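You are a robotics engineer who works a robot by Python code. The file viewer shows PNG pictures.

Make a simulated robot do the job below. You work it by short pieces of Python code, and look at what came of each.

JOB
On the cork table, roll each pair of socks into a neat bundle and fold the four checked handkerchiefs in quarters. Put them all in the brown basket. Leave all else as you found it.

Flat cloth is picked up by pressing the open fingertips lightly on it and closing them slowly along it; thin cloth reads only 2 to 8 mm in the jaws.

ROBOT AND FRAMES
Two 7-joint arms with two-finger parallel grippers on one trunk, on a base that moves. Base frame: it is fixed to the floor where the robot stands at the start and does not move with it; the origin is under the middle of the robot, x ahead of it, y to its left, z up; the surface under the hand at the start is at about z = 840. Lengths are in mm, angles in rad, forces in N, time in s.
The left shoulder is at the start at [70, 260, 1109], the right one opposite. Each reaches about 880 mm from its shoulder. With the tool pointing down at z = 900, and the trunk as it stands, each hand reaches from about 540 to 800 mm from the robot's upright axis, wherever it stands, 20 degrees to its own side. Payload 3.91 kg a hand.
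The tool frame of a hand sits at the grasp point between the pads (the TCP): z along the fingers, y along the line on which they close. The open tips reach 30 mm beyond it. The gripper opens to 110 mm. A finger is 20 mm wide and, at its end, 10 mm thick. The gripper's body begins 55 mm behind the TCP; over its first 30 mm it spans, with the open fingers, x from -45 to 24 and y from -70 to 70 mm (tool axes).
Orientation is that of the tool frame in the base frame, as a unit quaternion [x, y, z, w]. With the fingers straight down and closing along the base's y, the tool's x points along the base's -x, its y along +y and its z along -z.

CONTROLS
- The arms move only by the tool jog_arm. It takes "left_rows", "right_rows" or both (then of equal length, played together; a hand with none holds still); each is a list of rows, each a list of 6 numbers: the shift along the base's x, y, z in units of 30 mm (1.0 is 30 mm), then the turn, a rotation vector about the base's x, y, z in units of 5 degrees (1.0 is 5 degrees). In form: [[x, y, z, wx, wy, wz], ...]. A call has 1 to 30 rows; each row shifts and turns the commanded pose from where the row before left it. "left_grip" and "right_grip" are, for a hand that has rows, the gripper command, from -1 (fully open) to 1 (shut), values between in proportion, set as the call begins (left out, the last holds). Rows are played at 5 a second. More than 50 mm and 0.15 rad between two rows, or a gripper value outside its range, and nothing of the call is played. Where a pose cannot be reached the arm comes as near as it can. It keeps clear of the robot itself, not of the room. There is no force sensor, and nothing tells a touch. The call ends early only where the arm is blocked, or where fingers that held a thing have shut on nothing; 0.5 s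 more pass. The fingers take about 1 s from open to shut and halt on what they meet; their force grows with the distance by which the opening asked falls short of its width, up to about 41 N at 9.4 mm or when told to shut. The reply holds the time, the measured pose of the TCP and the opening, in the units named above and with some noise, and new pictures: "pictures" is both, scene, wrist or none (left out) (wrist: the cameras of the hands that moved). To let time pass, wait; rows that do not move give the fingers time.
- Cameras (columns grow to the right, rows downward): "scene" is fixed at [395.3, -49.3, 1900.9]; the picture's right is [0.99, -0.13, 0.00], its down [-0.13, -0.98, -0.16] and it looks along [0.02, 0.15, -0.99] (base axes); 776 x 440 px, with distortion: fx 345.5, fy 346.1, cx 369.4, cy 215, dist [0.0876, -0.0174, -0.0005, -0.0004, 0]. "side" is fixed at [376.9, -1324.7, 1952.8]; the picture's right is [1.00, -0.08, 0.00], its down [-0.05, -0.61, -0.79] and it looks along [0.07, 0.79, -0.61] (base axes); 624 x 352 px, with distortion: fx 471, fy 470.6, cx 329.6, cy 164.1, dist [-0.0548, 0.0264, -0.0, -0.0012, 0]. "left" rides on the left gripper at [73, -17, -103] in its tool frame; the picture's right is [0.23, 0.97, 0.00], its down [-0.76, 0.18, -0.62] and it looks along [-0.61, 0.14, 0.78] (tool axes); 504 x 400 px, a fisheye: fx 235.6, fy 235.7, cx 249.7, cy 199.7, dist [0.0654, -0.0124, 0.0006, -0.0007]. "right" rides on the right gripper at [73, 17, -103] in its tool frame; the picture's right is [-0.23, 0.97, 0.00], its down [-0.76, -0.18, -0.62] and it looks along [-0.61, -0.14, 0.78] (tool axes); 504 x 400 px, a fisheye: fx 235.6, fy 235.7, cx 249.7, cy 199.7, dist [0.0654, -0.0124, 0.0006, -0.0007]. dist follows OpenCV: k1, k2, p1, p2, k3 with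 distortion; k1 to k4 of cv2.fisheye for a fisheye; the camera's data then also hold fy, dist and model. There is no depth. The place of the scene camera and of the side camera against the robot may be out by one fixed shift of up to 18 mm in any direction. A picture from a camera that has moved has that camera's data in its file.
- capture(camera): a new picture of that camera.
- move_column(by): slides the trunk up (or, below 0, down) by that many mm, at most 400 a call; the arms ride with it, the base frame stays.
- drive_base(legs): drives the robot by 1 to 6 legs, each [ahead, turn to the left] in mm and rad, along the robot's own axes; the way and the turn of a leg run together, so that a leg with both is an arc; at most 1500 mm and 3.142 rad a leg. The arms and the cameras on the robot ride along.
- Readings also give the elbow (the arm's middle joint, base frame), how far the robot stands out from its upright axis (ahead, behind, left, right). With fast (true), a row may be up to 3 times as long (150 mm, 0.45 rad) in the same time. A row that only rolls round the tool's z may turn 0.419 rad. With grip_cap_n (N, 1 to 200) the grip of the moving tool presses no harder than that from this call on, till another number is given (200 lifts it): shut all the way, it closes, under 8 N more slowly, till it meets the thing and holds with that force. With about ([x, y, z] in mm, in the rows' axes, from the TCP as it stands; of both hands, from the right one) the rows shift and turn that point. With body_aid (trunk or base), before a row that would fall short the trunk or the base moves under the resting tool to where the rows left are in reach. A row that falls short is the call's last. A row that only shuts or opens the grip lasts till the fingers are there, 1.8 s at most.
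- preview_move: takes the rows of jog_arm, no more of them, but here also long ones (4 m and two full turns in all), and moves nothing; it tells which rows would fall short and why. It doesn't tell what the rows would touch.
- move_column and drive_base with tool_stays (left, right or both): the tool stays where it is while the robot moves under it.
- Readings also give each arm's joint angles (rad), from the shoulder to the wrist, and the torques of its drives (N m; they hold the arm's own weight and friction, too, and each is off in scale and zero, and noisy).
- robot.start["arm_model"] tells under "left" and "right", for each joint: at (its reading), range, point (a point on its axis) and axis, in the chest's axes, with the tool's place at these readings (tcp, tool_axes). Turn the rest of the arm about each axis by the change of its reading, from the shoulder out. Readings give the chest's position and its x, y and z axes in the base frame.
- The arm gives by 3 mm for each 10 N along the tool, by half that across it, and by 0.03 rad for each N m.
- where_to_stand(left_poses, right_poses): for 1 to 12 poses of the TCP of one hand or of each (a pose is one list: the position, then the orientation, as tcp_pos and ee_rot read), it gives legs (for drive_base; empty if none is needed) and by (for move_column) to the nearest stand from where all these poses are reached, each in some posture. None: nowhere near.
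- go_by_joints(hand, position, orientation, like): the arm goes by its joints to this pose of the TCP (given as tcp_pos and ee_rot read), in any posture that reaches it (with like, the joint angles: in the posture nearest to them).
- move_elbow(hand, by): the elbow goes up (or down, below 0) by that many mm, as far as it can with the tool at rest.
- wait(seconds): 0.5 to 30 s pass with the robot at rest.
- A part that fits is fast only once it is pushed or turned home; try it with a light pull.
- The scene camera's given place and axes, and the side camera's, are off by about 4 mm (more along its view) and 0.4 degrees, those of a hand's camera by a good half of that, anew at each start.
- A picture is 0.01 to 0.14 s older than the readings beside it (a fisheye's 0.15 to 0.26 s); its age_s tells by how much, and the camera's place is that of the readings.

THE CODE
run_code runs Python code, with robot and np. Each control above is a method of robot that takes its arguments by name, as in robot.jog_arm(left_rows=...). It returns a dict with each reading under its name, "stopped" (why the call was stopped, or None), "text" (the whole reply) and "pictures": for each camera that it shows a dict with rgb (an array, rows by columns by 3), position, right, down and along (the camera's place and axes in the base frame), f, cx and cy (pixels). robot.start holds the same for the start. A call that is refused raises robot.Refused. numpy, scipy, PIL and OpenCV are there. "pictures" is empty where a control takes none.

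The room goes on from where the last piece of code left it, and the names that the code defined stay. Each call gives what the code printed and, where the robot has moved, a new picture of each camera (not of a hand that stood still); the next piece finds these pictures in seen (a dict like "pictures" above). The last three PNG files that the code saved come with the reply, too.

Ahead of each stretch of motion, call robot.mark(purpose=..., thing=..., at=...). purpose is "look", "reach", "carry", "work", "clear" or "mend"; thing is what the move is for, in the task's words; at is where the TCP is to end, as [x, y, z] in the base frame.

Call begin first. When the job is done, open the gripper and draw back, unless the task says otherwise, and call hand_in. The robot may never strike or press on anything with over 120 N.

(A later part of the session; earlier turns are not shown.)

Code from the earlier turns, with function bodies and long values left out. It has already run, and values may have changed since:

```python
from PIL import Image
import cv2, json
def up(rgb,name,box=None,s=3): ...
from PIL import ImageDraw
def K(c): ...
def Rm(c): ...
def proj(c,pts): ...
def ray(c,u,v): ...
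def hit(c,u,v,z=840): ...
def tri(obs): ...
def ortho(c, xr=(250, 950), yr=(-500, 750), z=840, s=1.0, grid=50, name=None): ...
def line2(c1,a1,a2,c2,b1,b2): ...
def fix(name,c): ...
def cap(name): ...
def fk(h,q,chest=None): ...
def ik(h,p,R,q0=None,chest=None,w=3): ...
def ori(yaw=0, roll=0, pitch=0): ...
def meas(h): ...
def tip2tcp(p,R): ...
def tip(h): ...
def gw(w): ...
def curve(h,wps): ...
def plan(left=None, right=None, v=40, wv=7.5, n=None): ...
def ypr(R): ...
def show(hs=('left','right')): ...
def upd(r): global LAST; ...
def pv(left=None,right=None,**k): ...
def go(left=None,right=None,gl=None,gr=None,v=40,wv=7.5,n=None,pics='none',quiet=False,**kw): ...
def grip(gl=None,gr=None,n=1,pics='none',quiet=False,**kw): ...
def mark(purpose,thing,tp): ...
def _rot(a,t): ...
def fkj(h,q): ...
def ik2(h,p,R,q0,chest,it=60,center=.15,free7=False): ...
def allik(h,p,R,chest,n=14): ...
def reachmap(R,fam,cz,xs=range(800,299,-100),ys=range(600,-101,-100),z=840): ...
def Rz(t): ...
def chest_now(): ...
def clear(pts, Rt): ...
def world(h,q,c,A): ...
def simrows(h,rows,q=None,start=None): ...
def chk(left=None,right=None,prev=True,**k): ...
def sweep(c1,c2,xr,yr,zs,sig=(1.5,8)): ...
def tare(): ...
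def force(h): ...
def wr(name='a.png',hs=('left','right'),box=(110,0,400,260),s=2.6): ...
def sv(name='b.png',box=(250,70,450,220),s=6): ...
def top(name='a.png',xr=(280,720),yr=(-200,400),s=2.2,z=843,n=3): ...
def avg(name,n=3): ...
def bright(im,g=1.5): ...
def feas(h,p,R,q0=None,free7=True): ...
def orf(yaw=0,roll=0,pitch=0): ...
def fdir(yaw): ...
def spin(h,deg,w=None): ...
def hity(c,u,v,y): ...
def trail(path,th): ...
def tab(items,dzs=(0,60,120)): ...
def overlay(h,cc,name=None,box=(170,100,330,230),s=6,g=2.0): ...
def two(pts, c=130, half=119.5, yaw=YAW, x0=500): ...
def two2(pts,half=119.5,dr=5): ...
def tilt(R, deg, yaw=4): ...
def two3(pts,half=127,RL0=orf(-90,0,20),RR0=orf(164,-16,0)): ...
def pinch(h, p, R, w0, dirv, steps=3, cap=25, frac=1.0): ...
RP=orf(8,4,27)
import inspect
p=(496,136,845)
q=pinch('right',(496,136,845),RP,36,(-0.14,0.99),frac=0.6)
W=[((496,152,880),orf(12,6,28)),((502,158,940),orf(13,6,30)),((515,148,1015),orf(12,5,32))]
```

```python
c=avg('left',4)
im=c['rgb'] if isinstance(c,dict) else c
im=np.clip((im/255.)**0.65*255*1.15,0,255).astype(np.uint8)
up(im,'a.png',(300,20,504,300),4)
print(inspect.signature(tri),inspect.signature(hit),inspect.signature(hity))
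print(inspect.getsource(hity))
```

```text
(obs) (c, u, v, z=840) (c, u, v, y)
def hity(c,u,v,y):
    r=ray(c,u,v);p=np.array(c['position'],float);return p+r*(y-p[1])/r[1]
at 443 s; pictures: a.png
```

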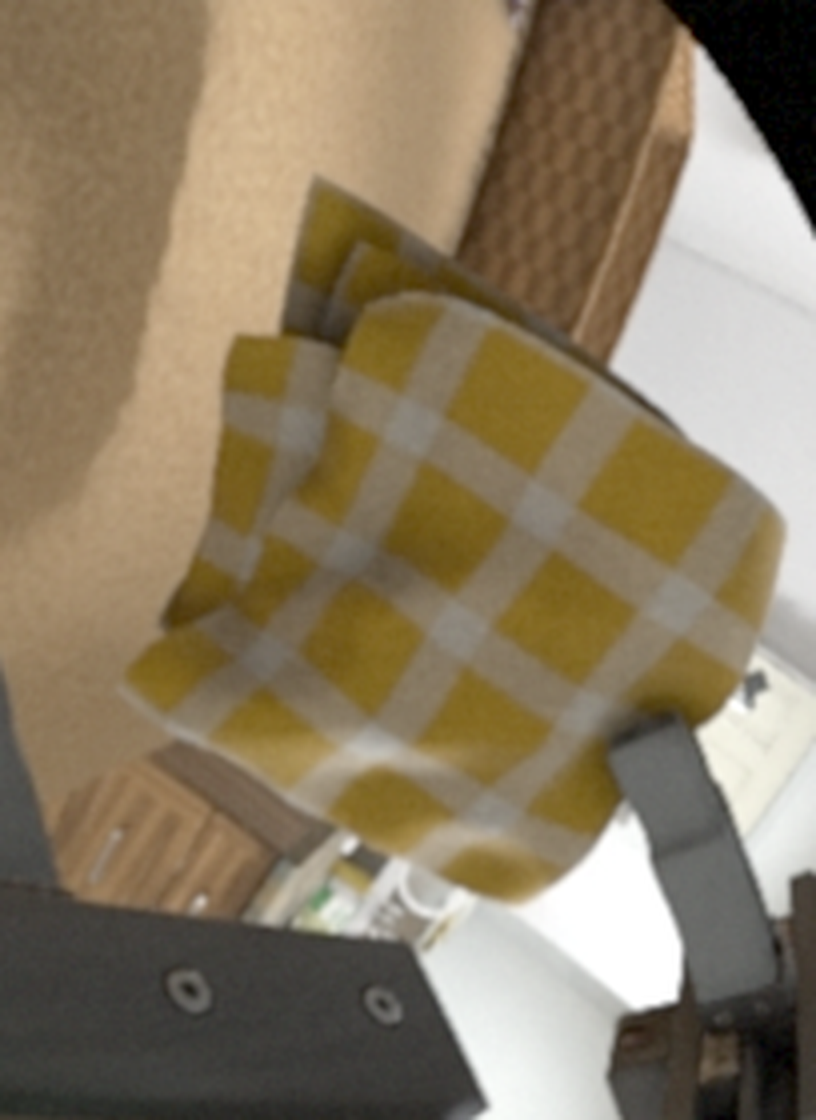

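```python
def vorth(c,y0=150,xr=(400,650),zr=(840,1060),s=4,name='a.png',slope=0.0,gam=0.65):
    xs=np.arange(xr[0],xr[1],1/s);zs=np.arange(zr[1],zr[0],-1/s)
    X,Z=np.meshgrid(xs,zs)
    uv=proj(c,np.stack([X.ravel(),y0+slope*(X.ravel()-515),Z.ravel()],1)).astype(np.float32)
    im=cv2.remap(c['rgb'],uv[:,0].reshape(X.shape),uv[:,1].reshape(X.shape),cv2.INTER_CUBIC)
    im=np.clip((im/255.)**gam*255*1.1,0,255).astype(np.uint8)
    I=Image.fromarray(im);D=ImageDraw.Draw(I,'RGBA')
    for x in range(int(np.ceil(xr[0]/50)*50),int(xr[1])+1,50):
        u=(x-xr[0])*s;D.line([(u,0),(u,I.height)],fill=(255,255,255,70));D.text((u+2,2),str(x),fill=(255,0,0,255))
    for z in range(int(np.ceil(zr[0]/50)*50),int(zr[1])+1,50):
        v=(zr[1]-z)*s;D.line([(0,v),(I.width,v)],fill=(255,255,255,70));D.text((2,v),str(z),fill=(255,0,0,255))
    I.save(name)
vorth(c,155,slope=0.2)
cs=avg('side',4);vorth(cs,140,name='b.png',slope=0.2)
cr=avg('right',4);up(cr['rgb'],'c.png',(190,50,330,240),5)
```

```text
at 443 s; pictures: a.png, b.png, c.png
```

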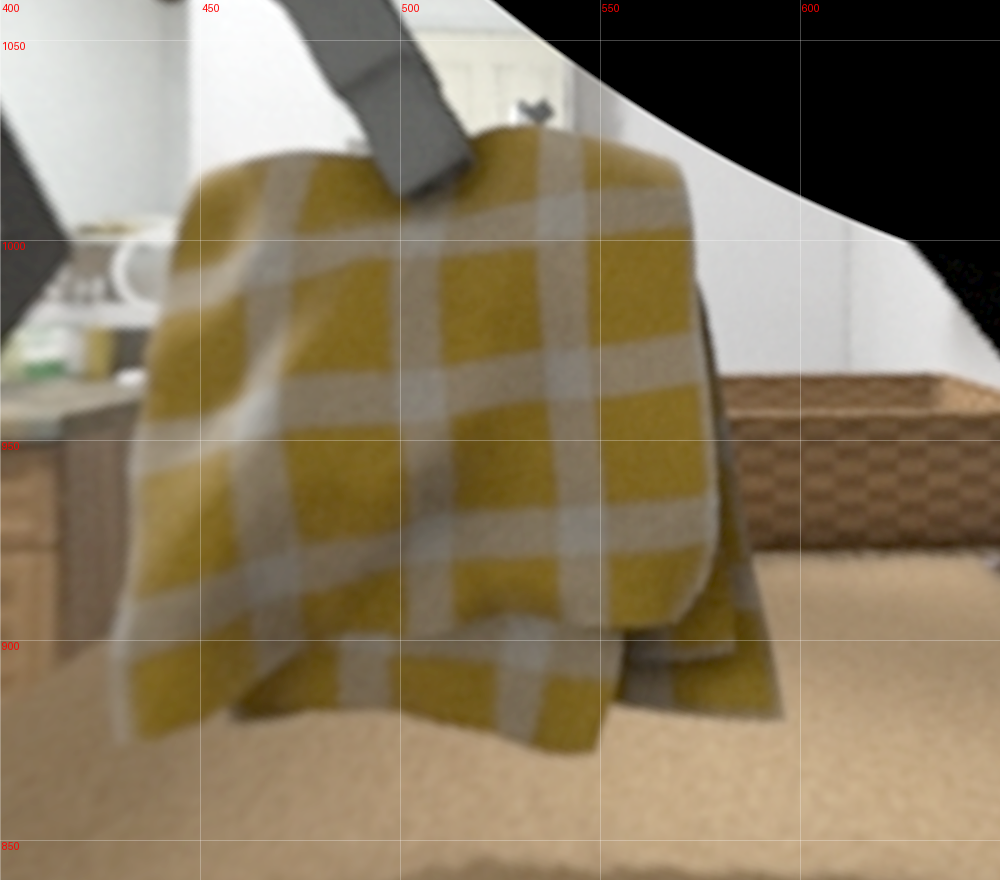

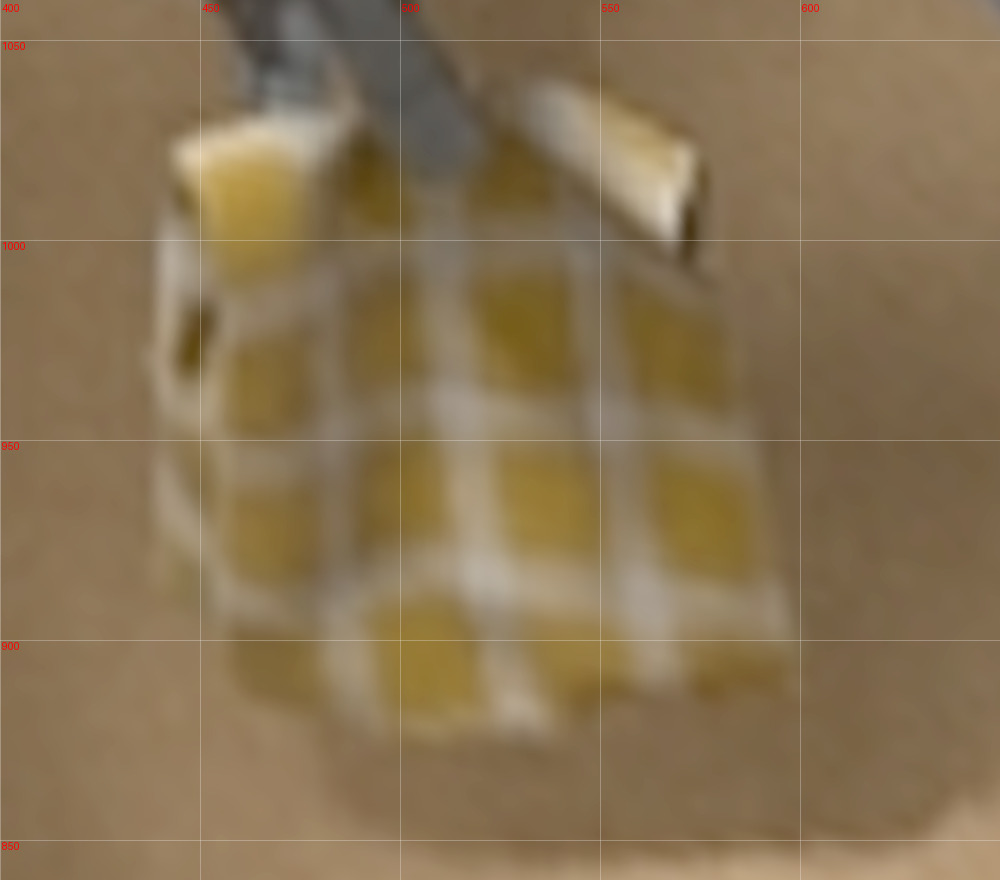

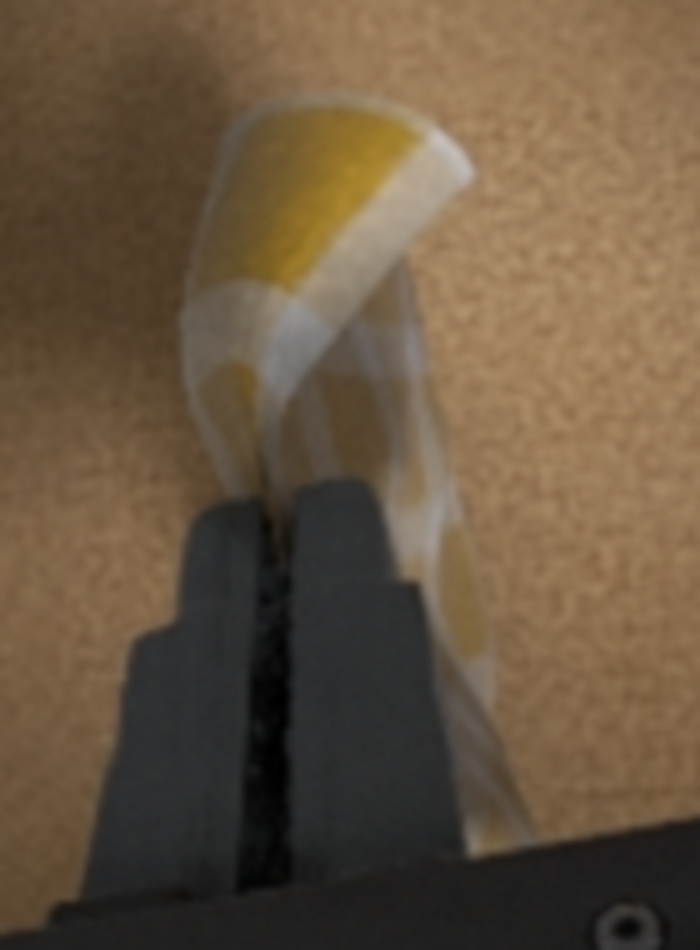

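```python
def vuv(cam,x,z,y0,slope): return proj(cam,np.array([[x,y0+slope*(x-515),z]]))[0]
for nm,a,b in [('lower raw corner',(595,882),(598,895)),('lower tube corner',(458,880),(460,888)),('upper tube corner',(430,875),(440,910))]:
    ua=vuv(c,*a,155,0.2);ub=vuv(cs,*b,140,0.2)
    print(nm,tri([(c,*ua),(cs,*ub)]))
print(c['position'])
W=[((560,90,1060),orf(10,3,36)),((622,-60,1078),orf(7,2,39)),((640,-200,1078),orf(5,1,40)),((672,-212,1040),orf(5,0,39)),((692,-195,1005),orf(5,0,37))]
print(chk(right=W,v=32))
W2=[((694,-178,988),orf(5,0,37)),((697,-222,965),orf(5,1,37)),((701,-278,918),orf(5,2,36)),((705,-320,874),orf(5,3,35)),((706,-325,858),orf(5,3,35))]
print(chk(right=W+W2,v=32))
```

```text
lower raw corner (array([597.6, 171.8, 883.2]), [2.9, 2.9])
lower tube corner (array([459.2, 142. , 879.2]), [1.7, 1.7])
upper tube corner (array([440.6, 161.8, 884.3]), [1.2, 1.2])
[540.8 419.5 987.5]
 sim right 17 rows err 0 margin 0.08 shelf 19 wall 493 q [ 1.78  0.6  -2.16  1.99 -0.9  -0.66 -0.27] elb [ 508. -418. 1370.]
True
 sim right 24 rows err 0 margin 0.08 shelf 19 wall 493 q [ 1.41  0.88 -2.18  1.66 -0.31 -0.52 -0.97] elb [ 446. -510. 1261.]
True
at 443 s; pictures: scene, side
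```

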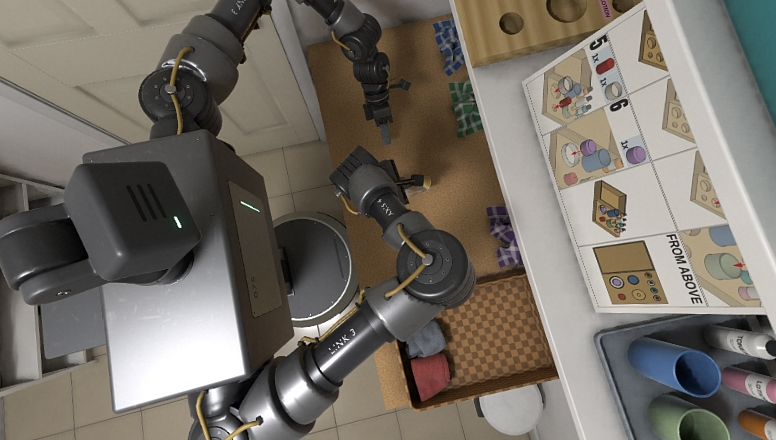

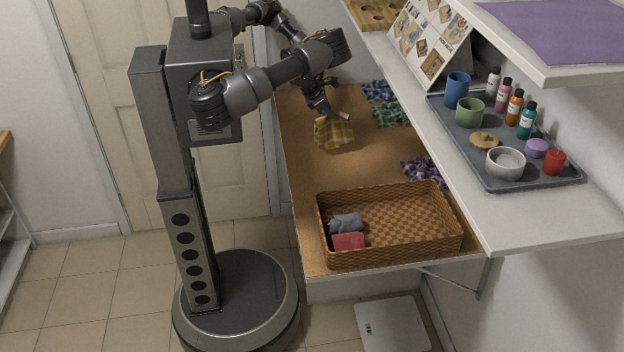

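```python
W=[((560,90,1060),orf(10,3,35)),((622,-60,1076),orf(7,2,39)),((640,-200,1076),orf(5,1,39)),((672,-214,1038),orf(5,0,38)),((690,-196,1000),orf(5,0,35))]
ok=chk(right=W,v=30)
if ok:
    mark('carry','yellow checked handkerchief',(706,-325,860))
    go(right=W,v=30)
    wr('a.png',('right',),(100,20,400,260),3)
    sv('b.png',(310,130,480,280),6)
    top('c.png',(550,870),(-420,-80),3)
```

```text
sim right 18 rows err 0 margin 0.08 shelf 18 wall 492 q [ 1.77  0.59 -2.16  1.98 -0.91 -0.62 -0.28] elb [ 508. -417. 1369.]
right tip [ 688.1 -196.4 1000. ] cmd [ 690. -196. 1000.] ypr [-1.747e+02 -1.000e-01 -3.510e+01] w 2.8 q [ 1.75  0.61 -2.11  1.98 -0.94 -0.63 -0.3 ] elb [505.0, -423.0, 1360.0] tq [16.71, 0.64, 2.92, -0.52, 0.05, -0.31, 0.06]
at 449 s; pictures: scene, right, side, a.png, b.png, c.png
```

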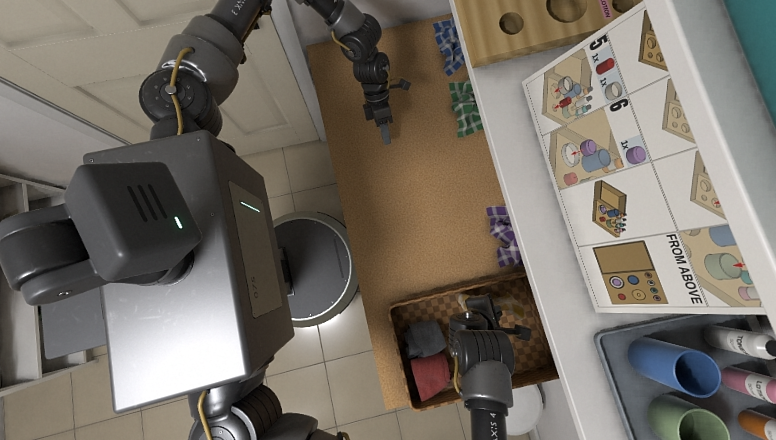

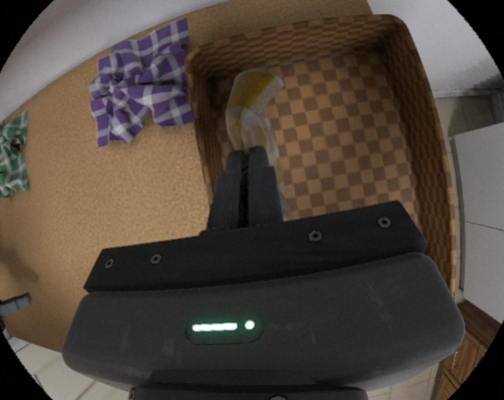

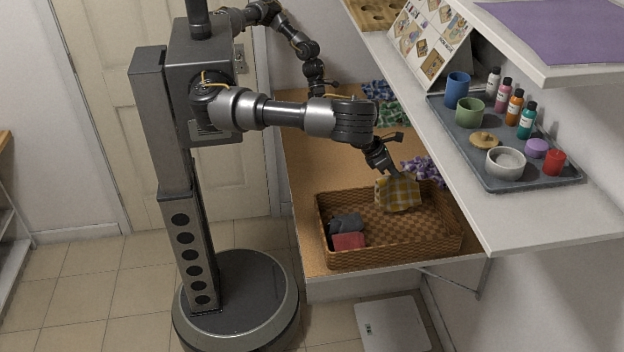

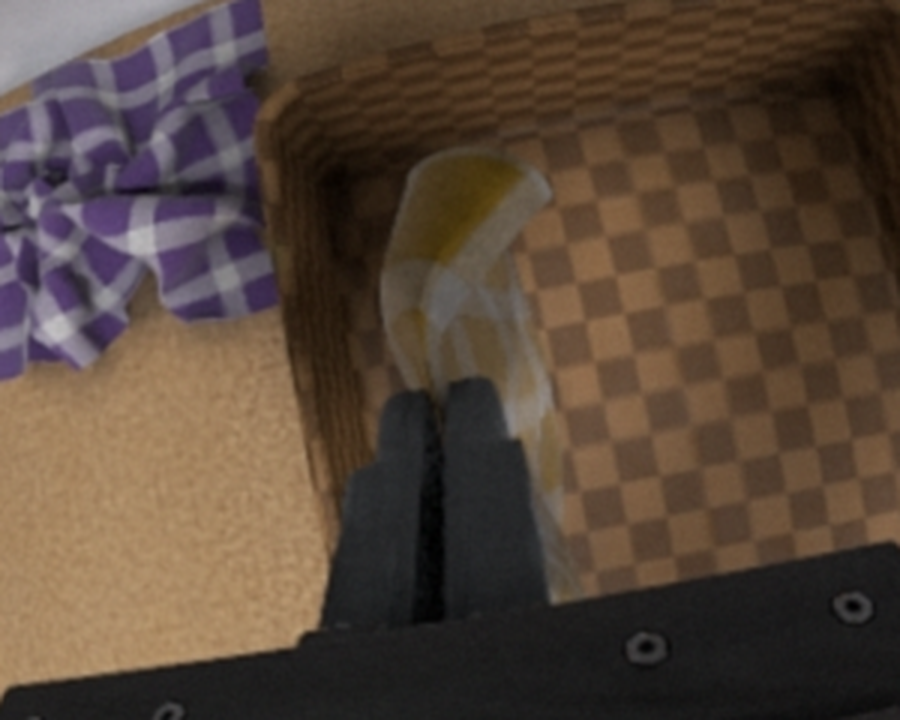

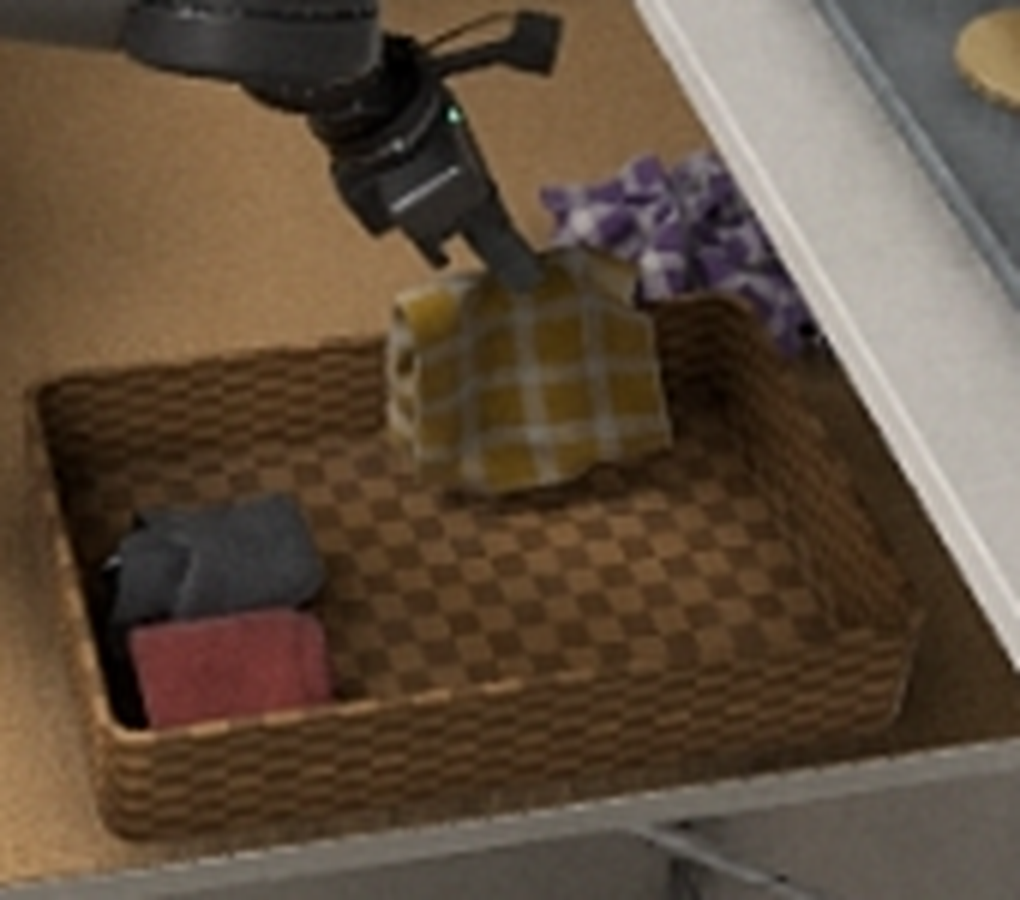

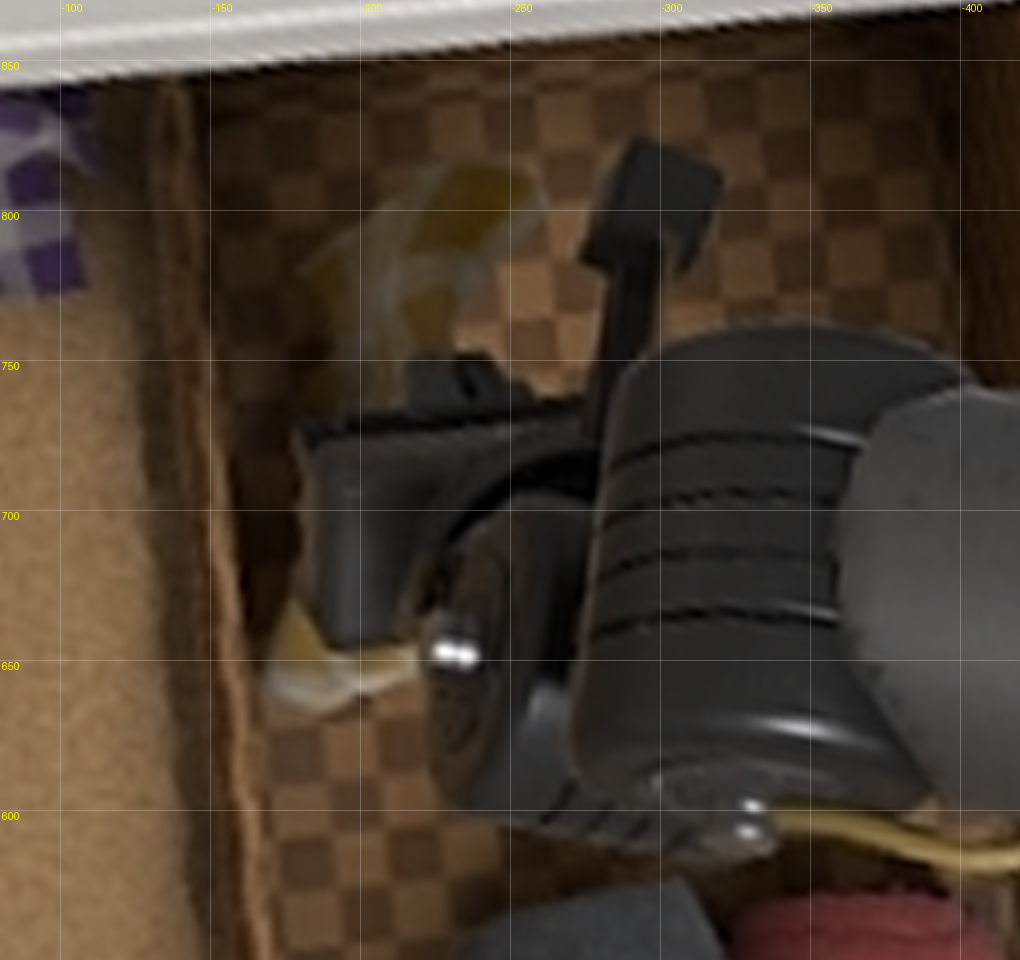

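```python
W2=[((691,-190,984),orf(5,0,34)),((694,-232,964),orf(5,0,33)),((698,-285,920),orf(5,0,32)),((702,-323,877),orf(5,-1,31)),((703,-333,860),orf(5,-2,30))]
ok=chk(right=W2,v=18)
if ok:
    go(right=W2,v=18)
    wr('a.png',('right',),(60,20,400,270),3)
    sv('b.png',(310,130,480,280),6)
    top('c.png',(550,870),(-420,-80),3,z=850)
```

```text
sim right 13 rows err 0 margin 0.45 shelf 44 wall 822 q [ 1.42  0.85 -2.11  1.64 -0.53 -0.52 -0.92] elb [ 455. -500. 1264.]
right tip [ 701.5 -333.9  860.6] cmd [ 703. -333.  860.] ypr [-174.8    2.1  -30.1] w 2.8 q [ 1.45  0.85 -2.17  1.65 -0.51 -0.51 -0.91] elb [457.0, -499.0, 1271.0] tq [15.44, 2.12, 2.45, -0.29, 0.39, -0.07, -0.05]
at 452 s; pictures: scene, right, side, a.png, b.png, c.png
```

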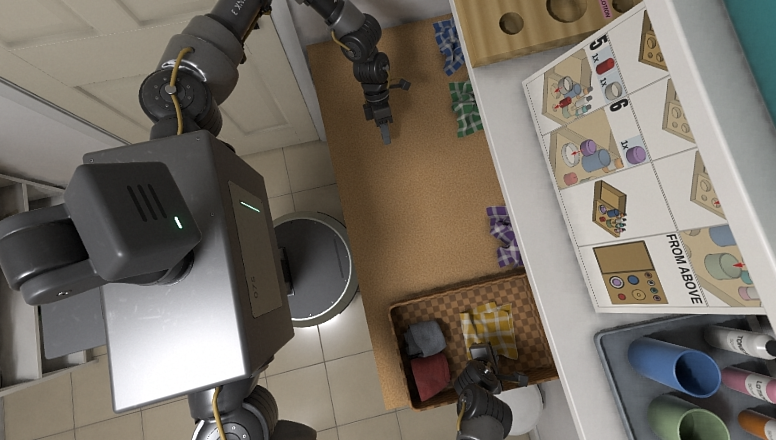

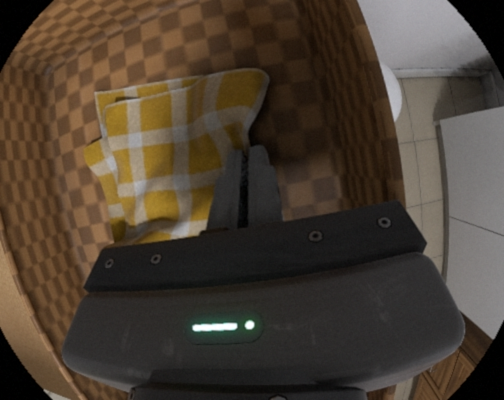

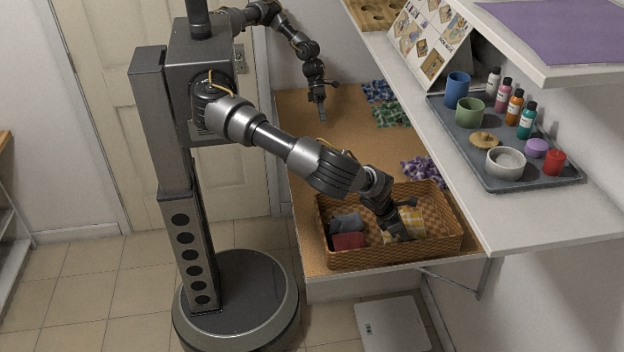

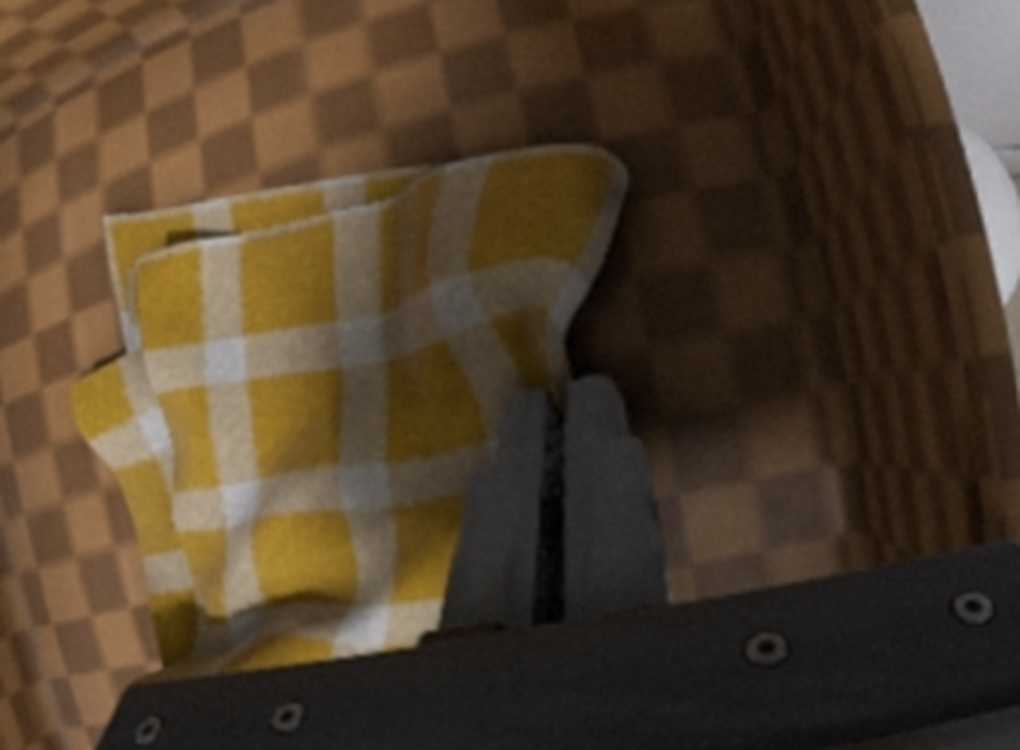

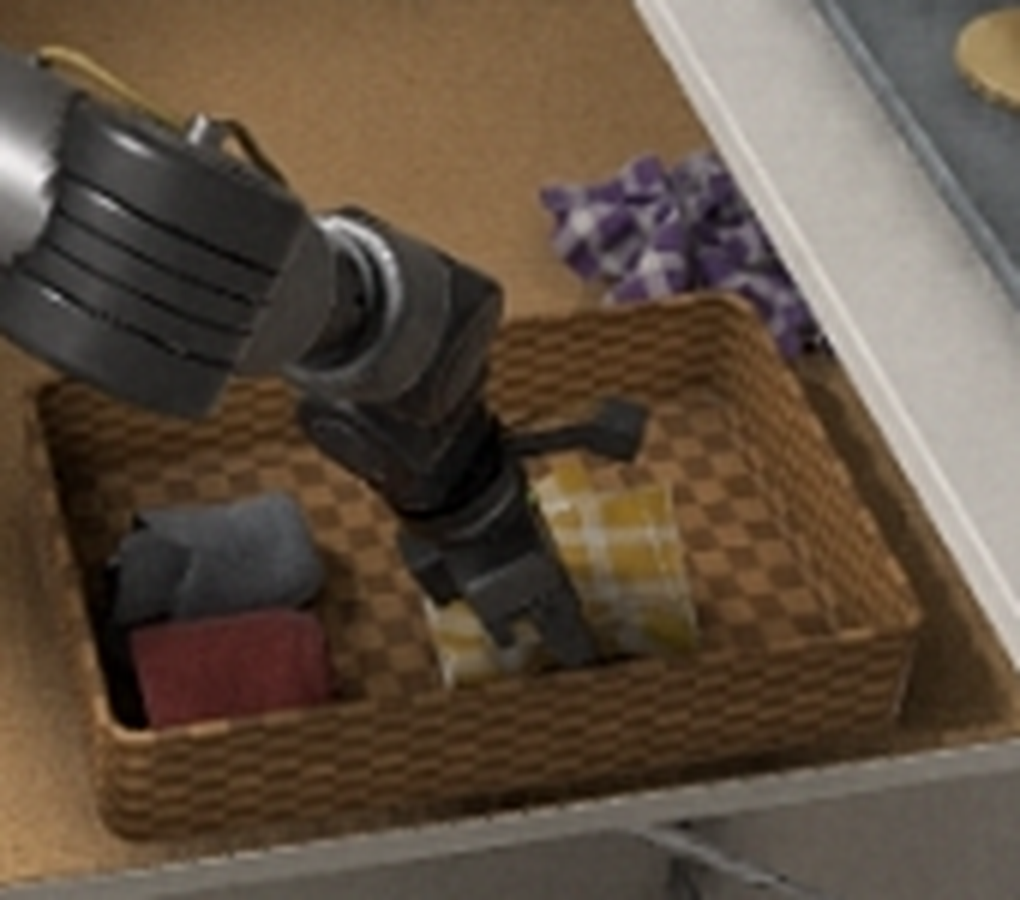

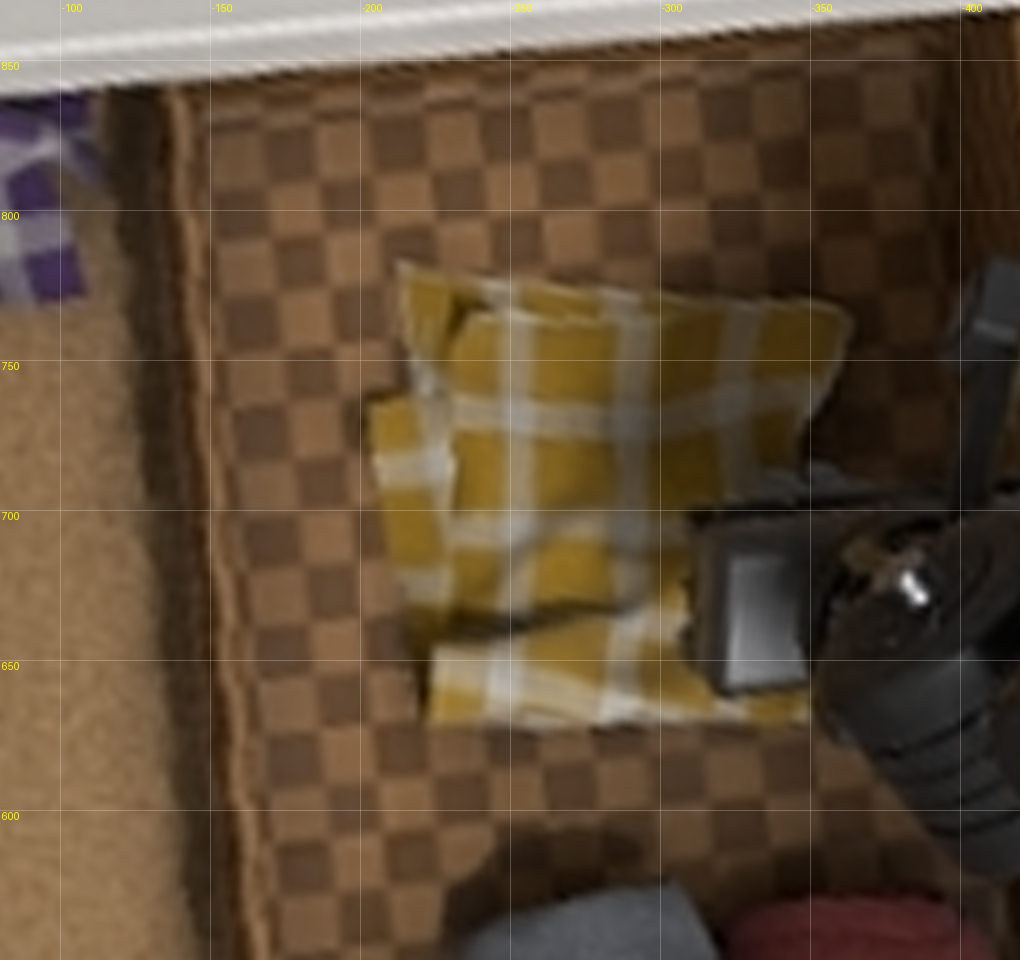

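```python
R1=orf(5,-2,30)
mark('clear','yellow checked handkerchief',(700,-300,915))
try: go(right=[((703,-336,860),R1)],gr=20,n=2,quiet=True)
except RuntimeError: print('stop')
W=[((701,-335,880),R1),((702,-300,905),orf(5,3,30)),((708,-240,905),orf(5,9,30))]
if chk(right=W,v=20):
    go(right=W,v=20)
    wr('a.png',('right',),(100,20,440,270),3)
    cr=avg('right',3);ortho(cr,(600,850),(-400,-130),850,4,name='b.png')
```

```text
sim right 8 rows err 0 margin 0.42 shelf 68 wall 880 q [ 1.46  0.79 -2.    1.72 -0.6  -0.46 -0.75] elb [ 471. -481. 1275.]
right tip [ 706.5 -240.7  904.8] cmd [ 708. -240.  905.] ypr [-174.8   -8.6  -30.1] w 19.7 q [ 1.5   0.78 -2.07  1.73 -0.57 -0.46 -0.73] elb [475.0, -477.0, 1284.0] tq [15.9, 1.8, 3.52, -0.24, 0.55, -0.09, -0.02]
at 454 s; pictures: scene, right, side, a.png, b.png
```

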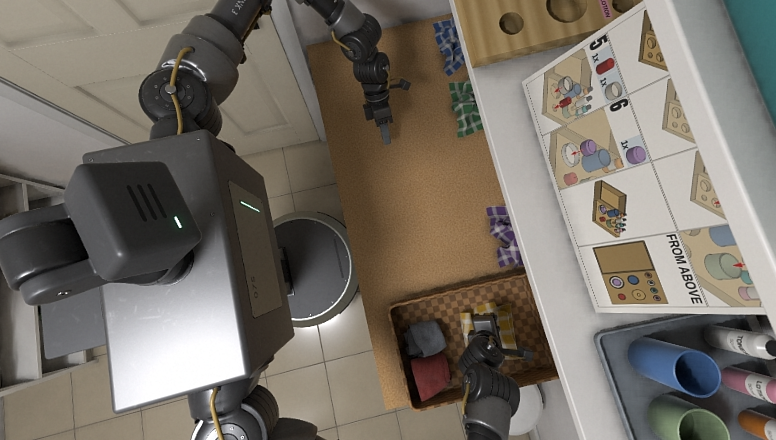

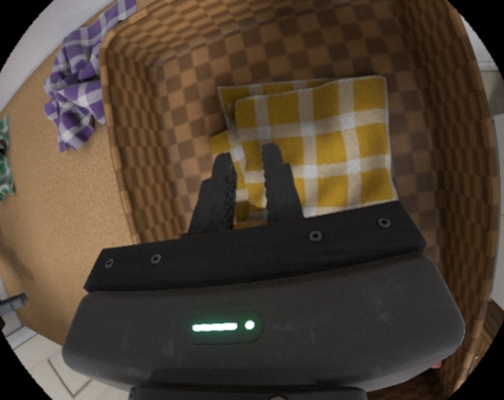

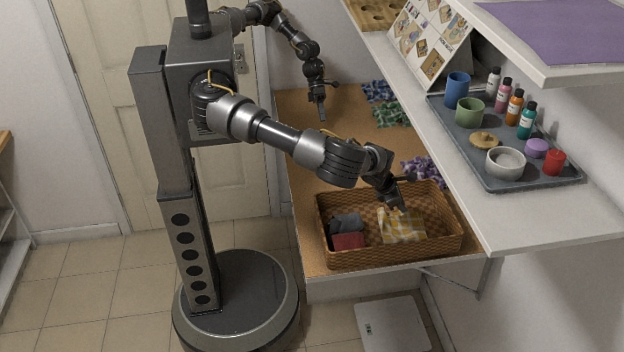

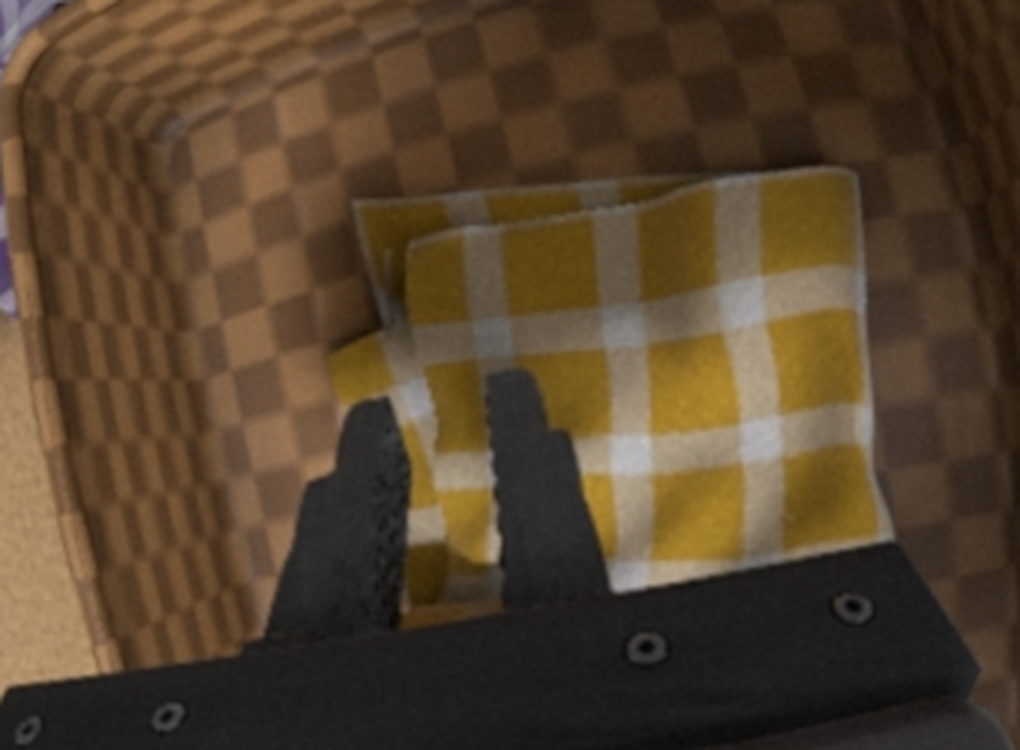

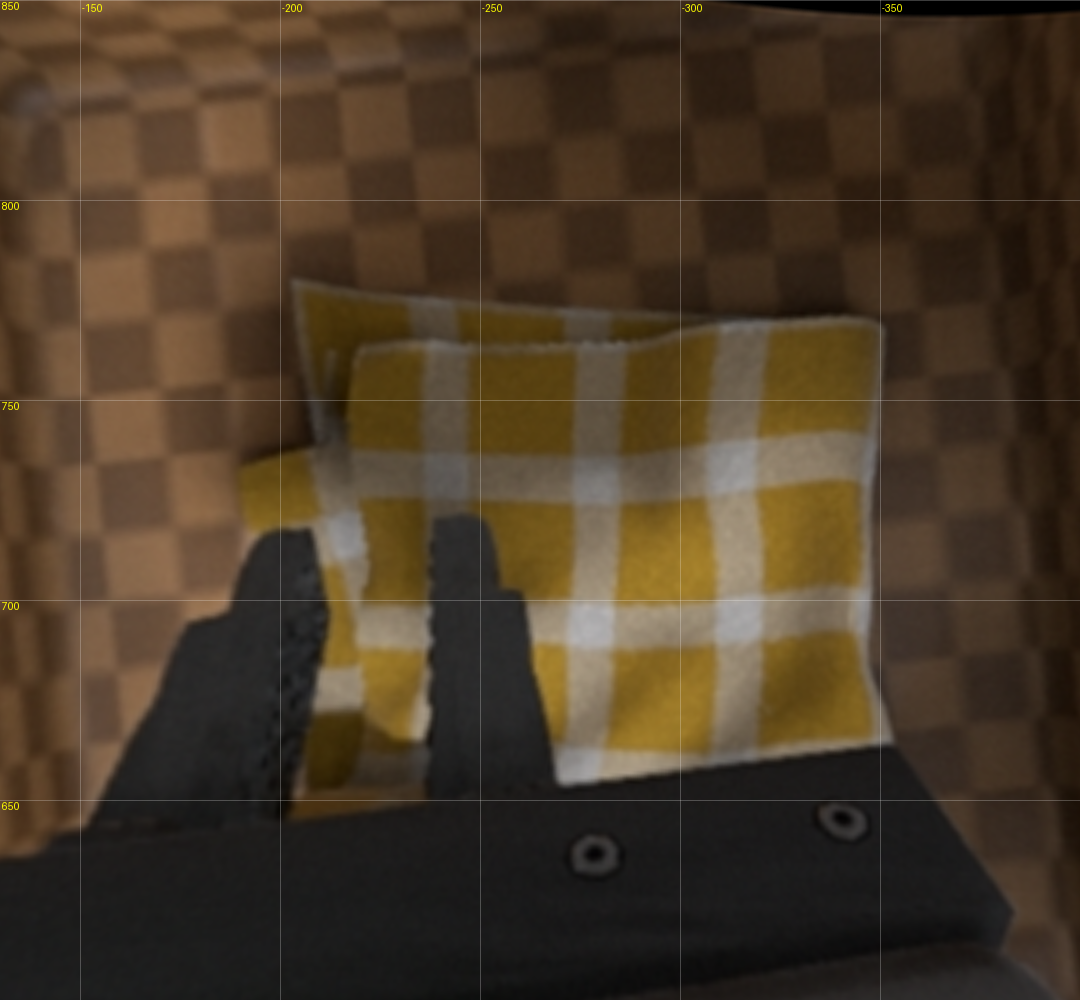

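```python
RS=orf(5,11,14)
W=[((722,-205,885),orf(5,11,22)),((731,-190,862),RS)]
print(chk(right=W+[((732,-190,850),RS),((760,-193,850),RS),((756,-198,880),orf(5,11,22))],v=15))
```

```text
sim right 11 rows err 0 margin 0.52 shelf 38 wall 844 q [ 1.43  0.58 -1.98  1.36 -0.67 -0.16 -0.76] elb [ 509. -410. 1262.]
True
at 454 s; pictures: scene, side
```

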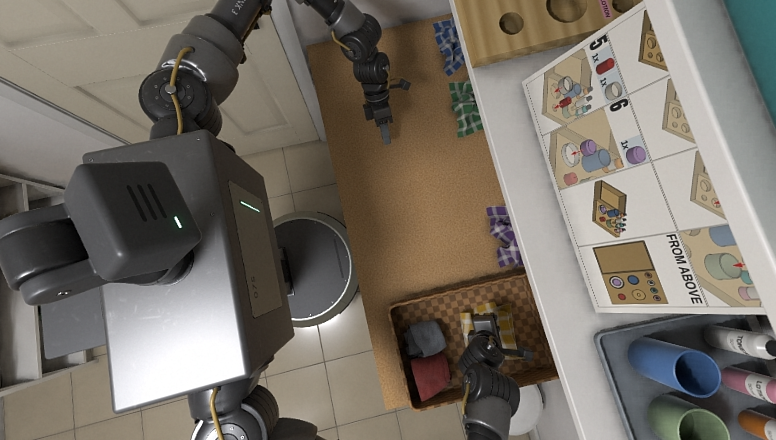

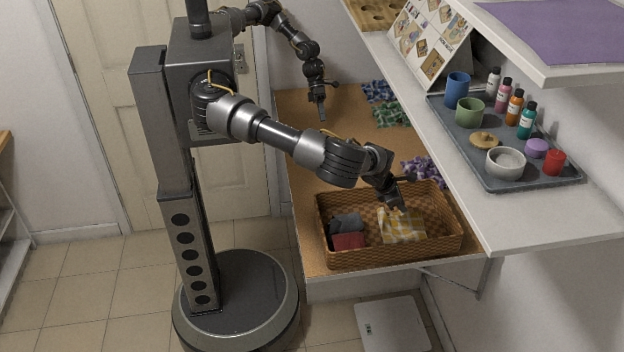

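```python
mark('work','yellow checked handkerchief',(760,-193,850))
go(right=[((722,-207,888),orf(5,11,22)),((731,-190,862),RS),((732,-190,850),RS)],gr=0,v=14)
wr('a.png',('right',),(140,40,400,260),4)
cr=avg('right',3);ortho(cr,(660,820),(-300,-130),849,6,name='b.png')
```

```text
right tip [ 730.1 -190.1  851. ] cmd [ 732. -190.  850.] ypr [-174.7  -11.   -14.1] w 0.0 q [ 1.42  0.52 -2.04  1.28 -0.71 -0.03 -0.74] elb [517.0, -388.0, 1256.0] tq [18.68, 2.28, 2.58, -0.94, 0.26, 0.07, 0.08]
at 456 s; pictures: scene, right, side, a.png, b.png
```

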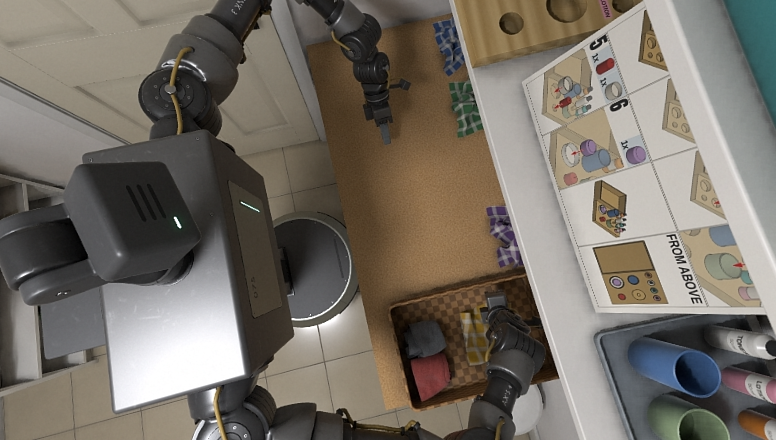

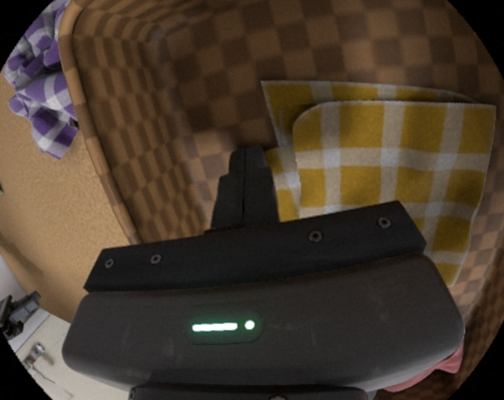

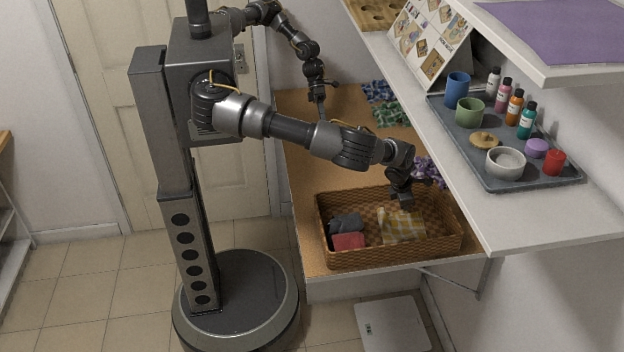

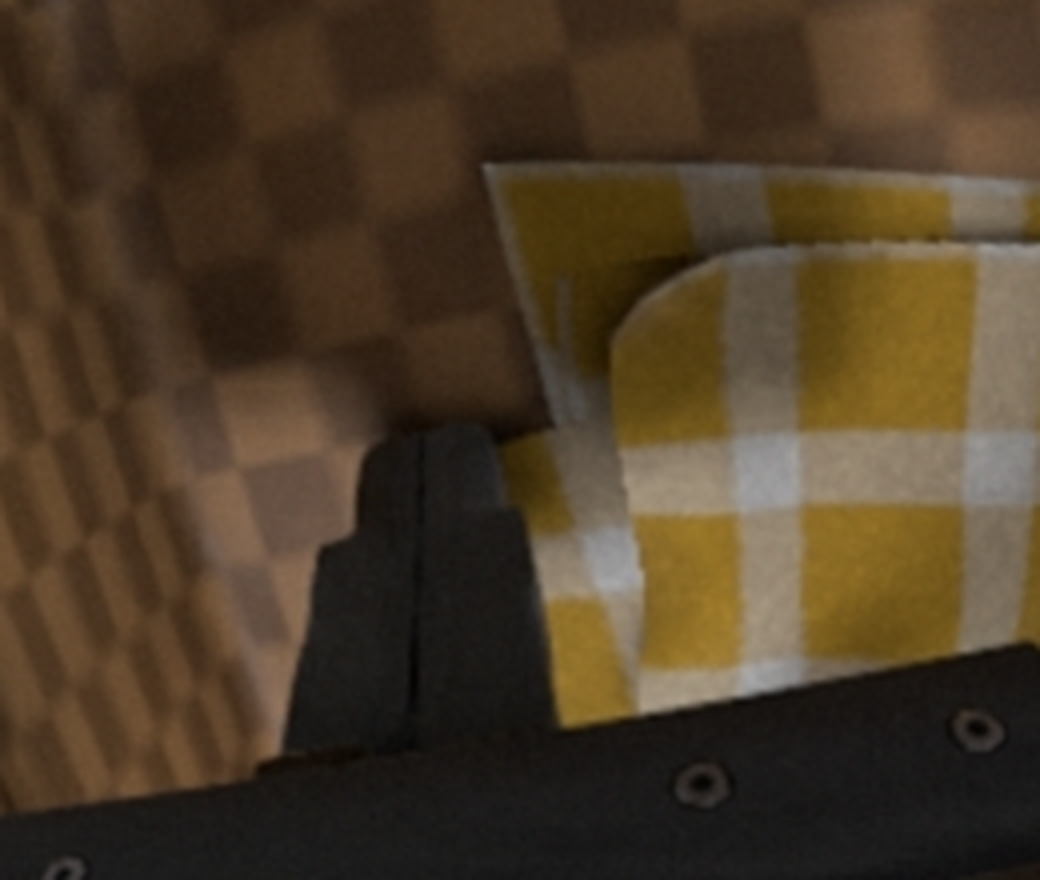

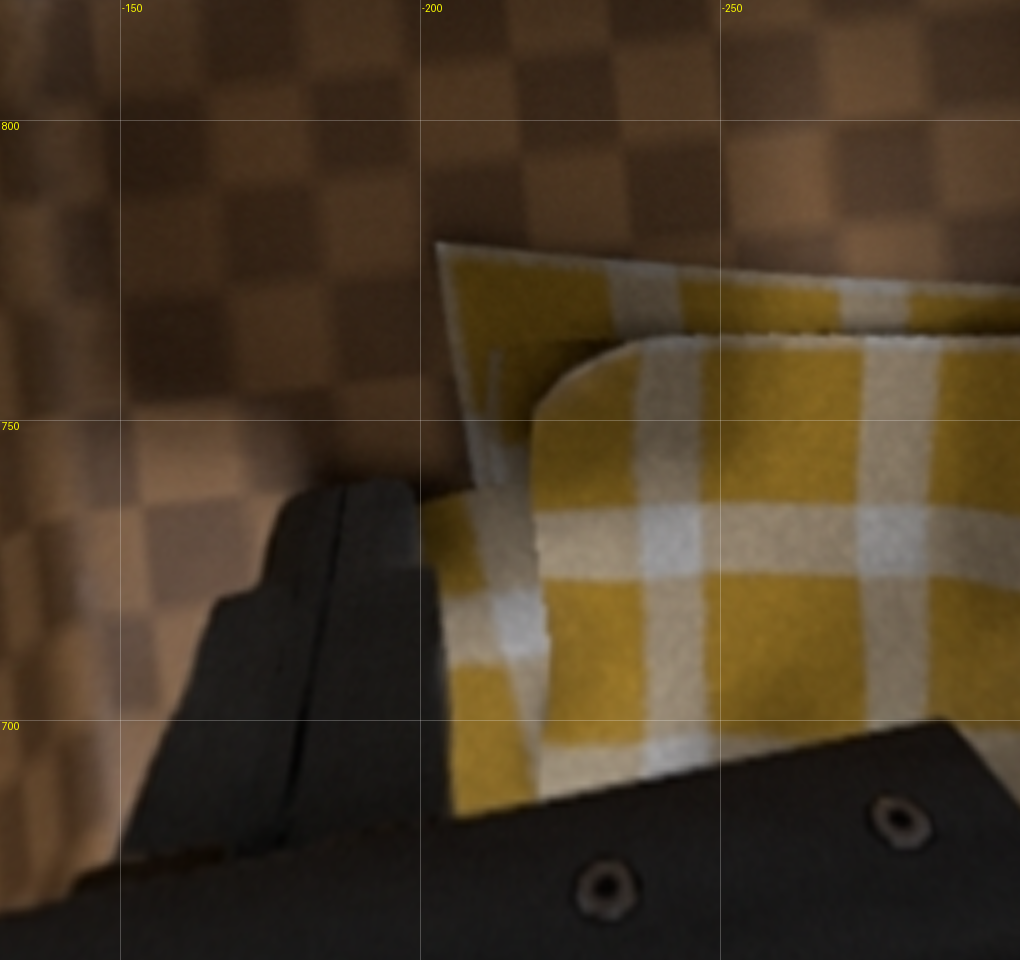

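```python
go(right=[((733,-190,848.5),RS),((748,-191,848.5),RS)],v=6)
wr('a.png',('right',),(140,40,400,260),4)
cr=avg('right',3);ortho(cr,(660,820),(-300,-130),849,6,name='b.png')
```

```text
right tip [ 746.2 -191.2  850.8] cmd [ 748.  -191.   848.5] ypr [-174.7  -11.   -14.1] w 0.0 q [ 1.42  0.48 -2.04  1.19 -0.71  0.02 -0.76] elb [520.0, -377.0, 1253.0] tq [17.45, 1.73, 1.67, -1.85, 0.12, 0.03, -0.05]
at 457 s; pictures: scene, right, side, a.png, b.png
```

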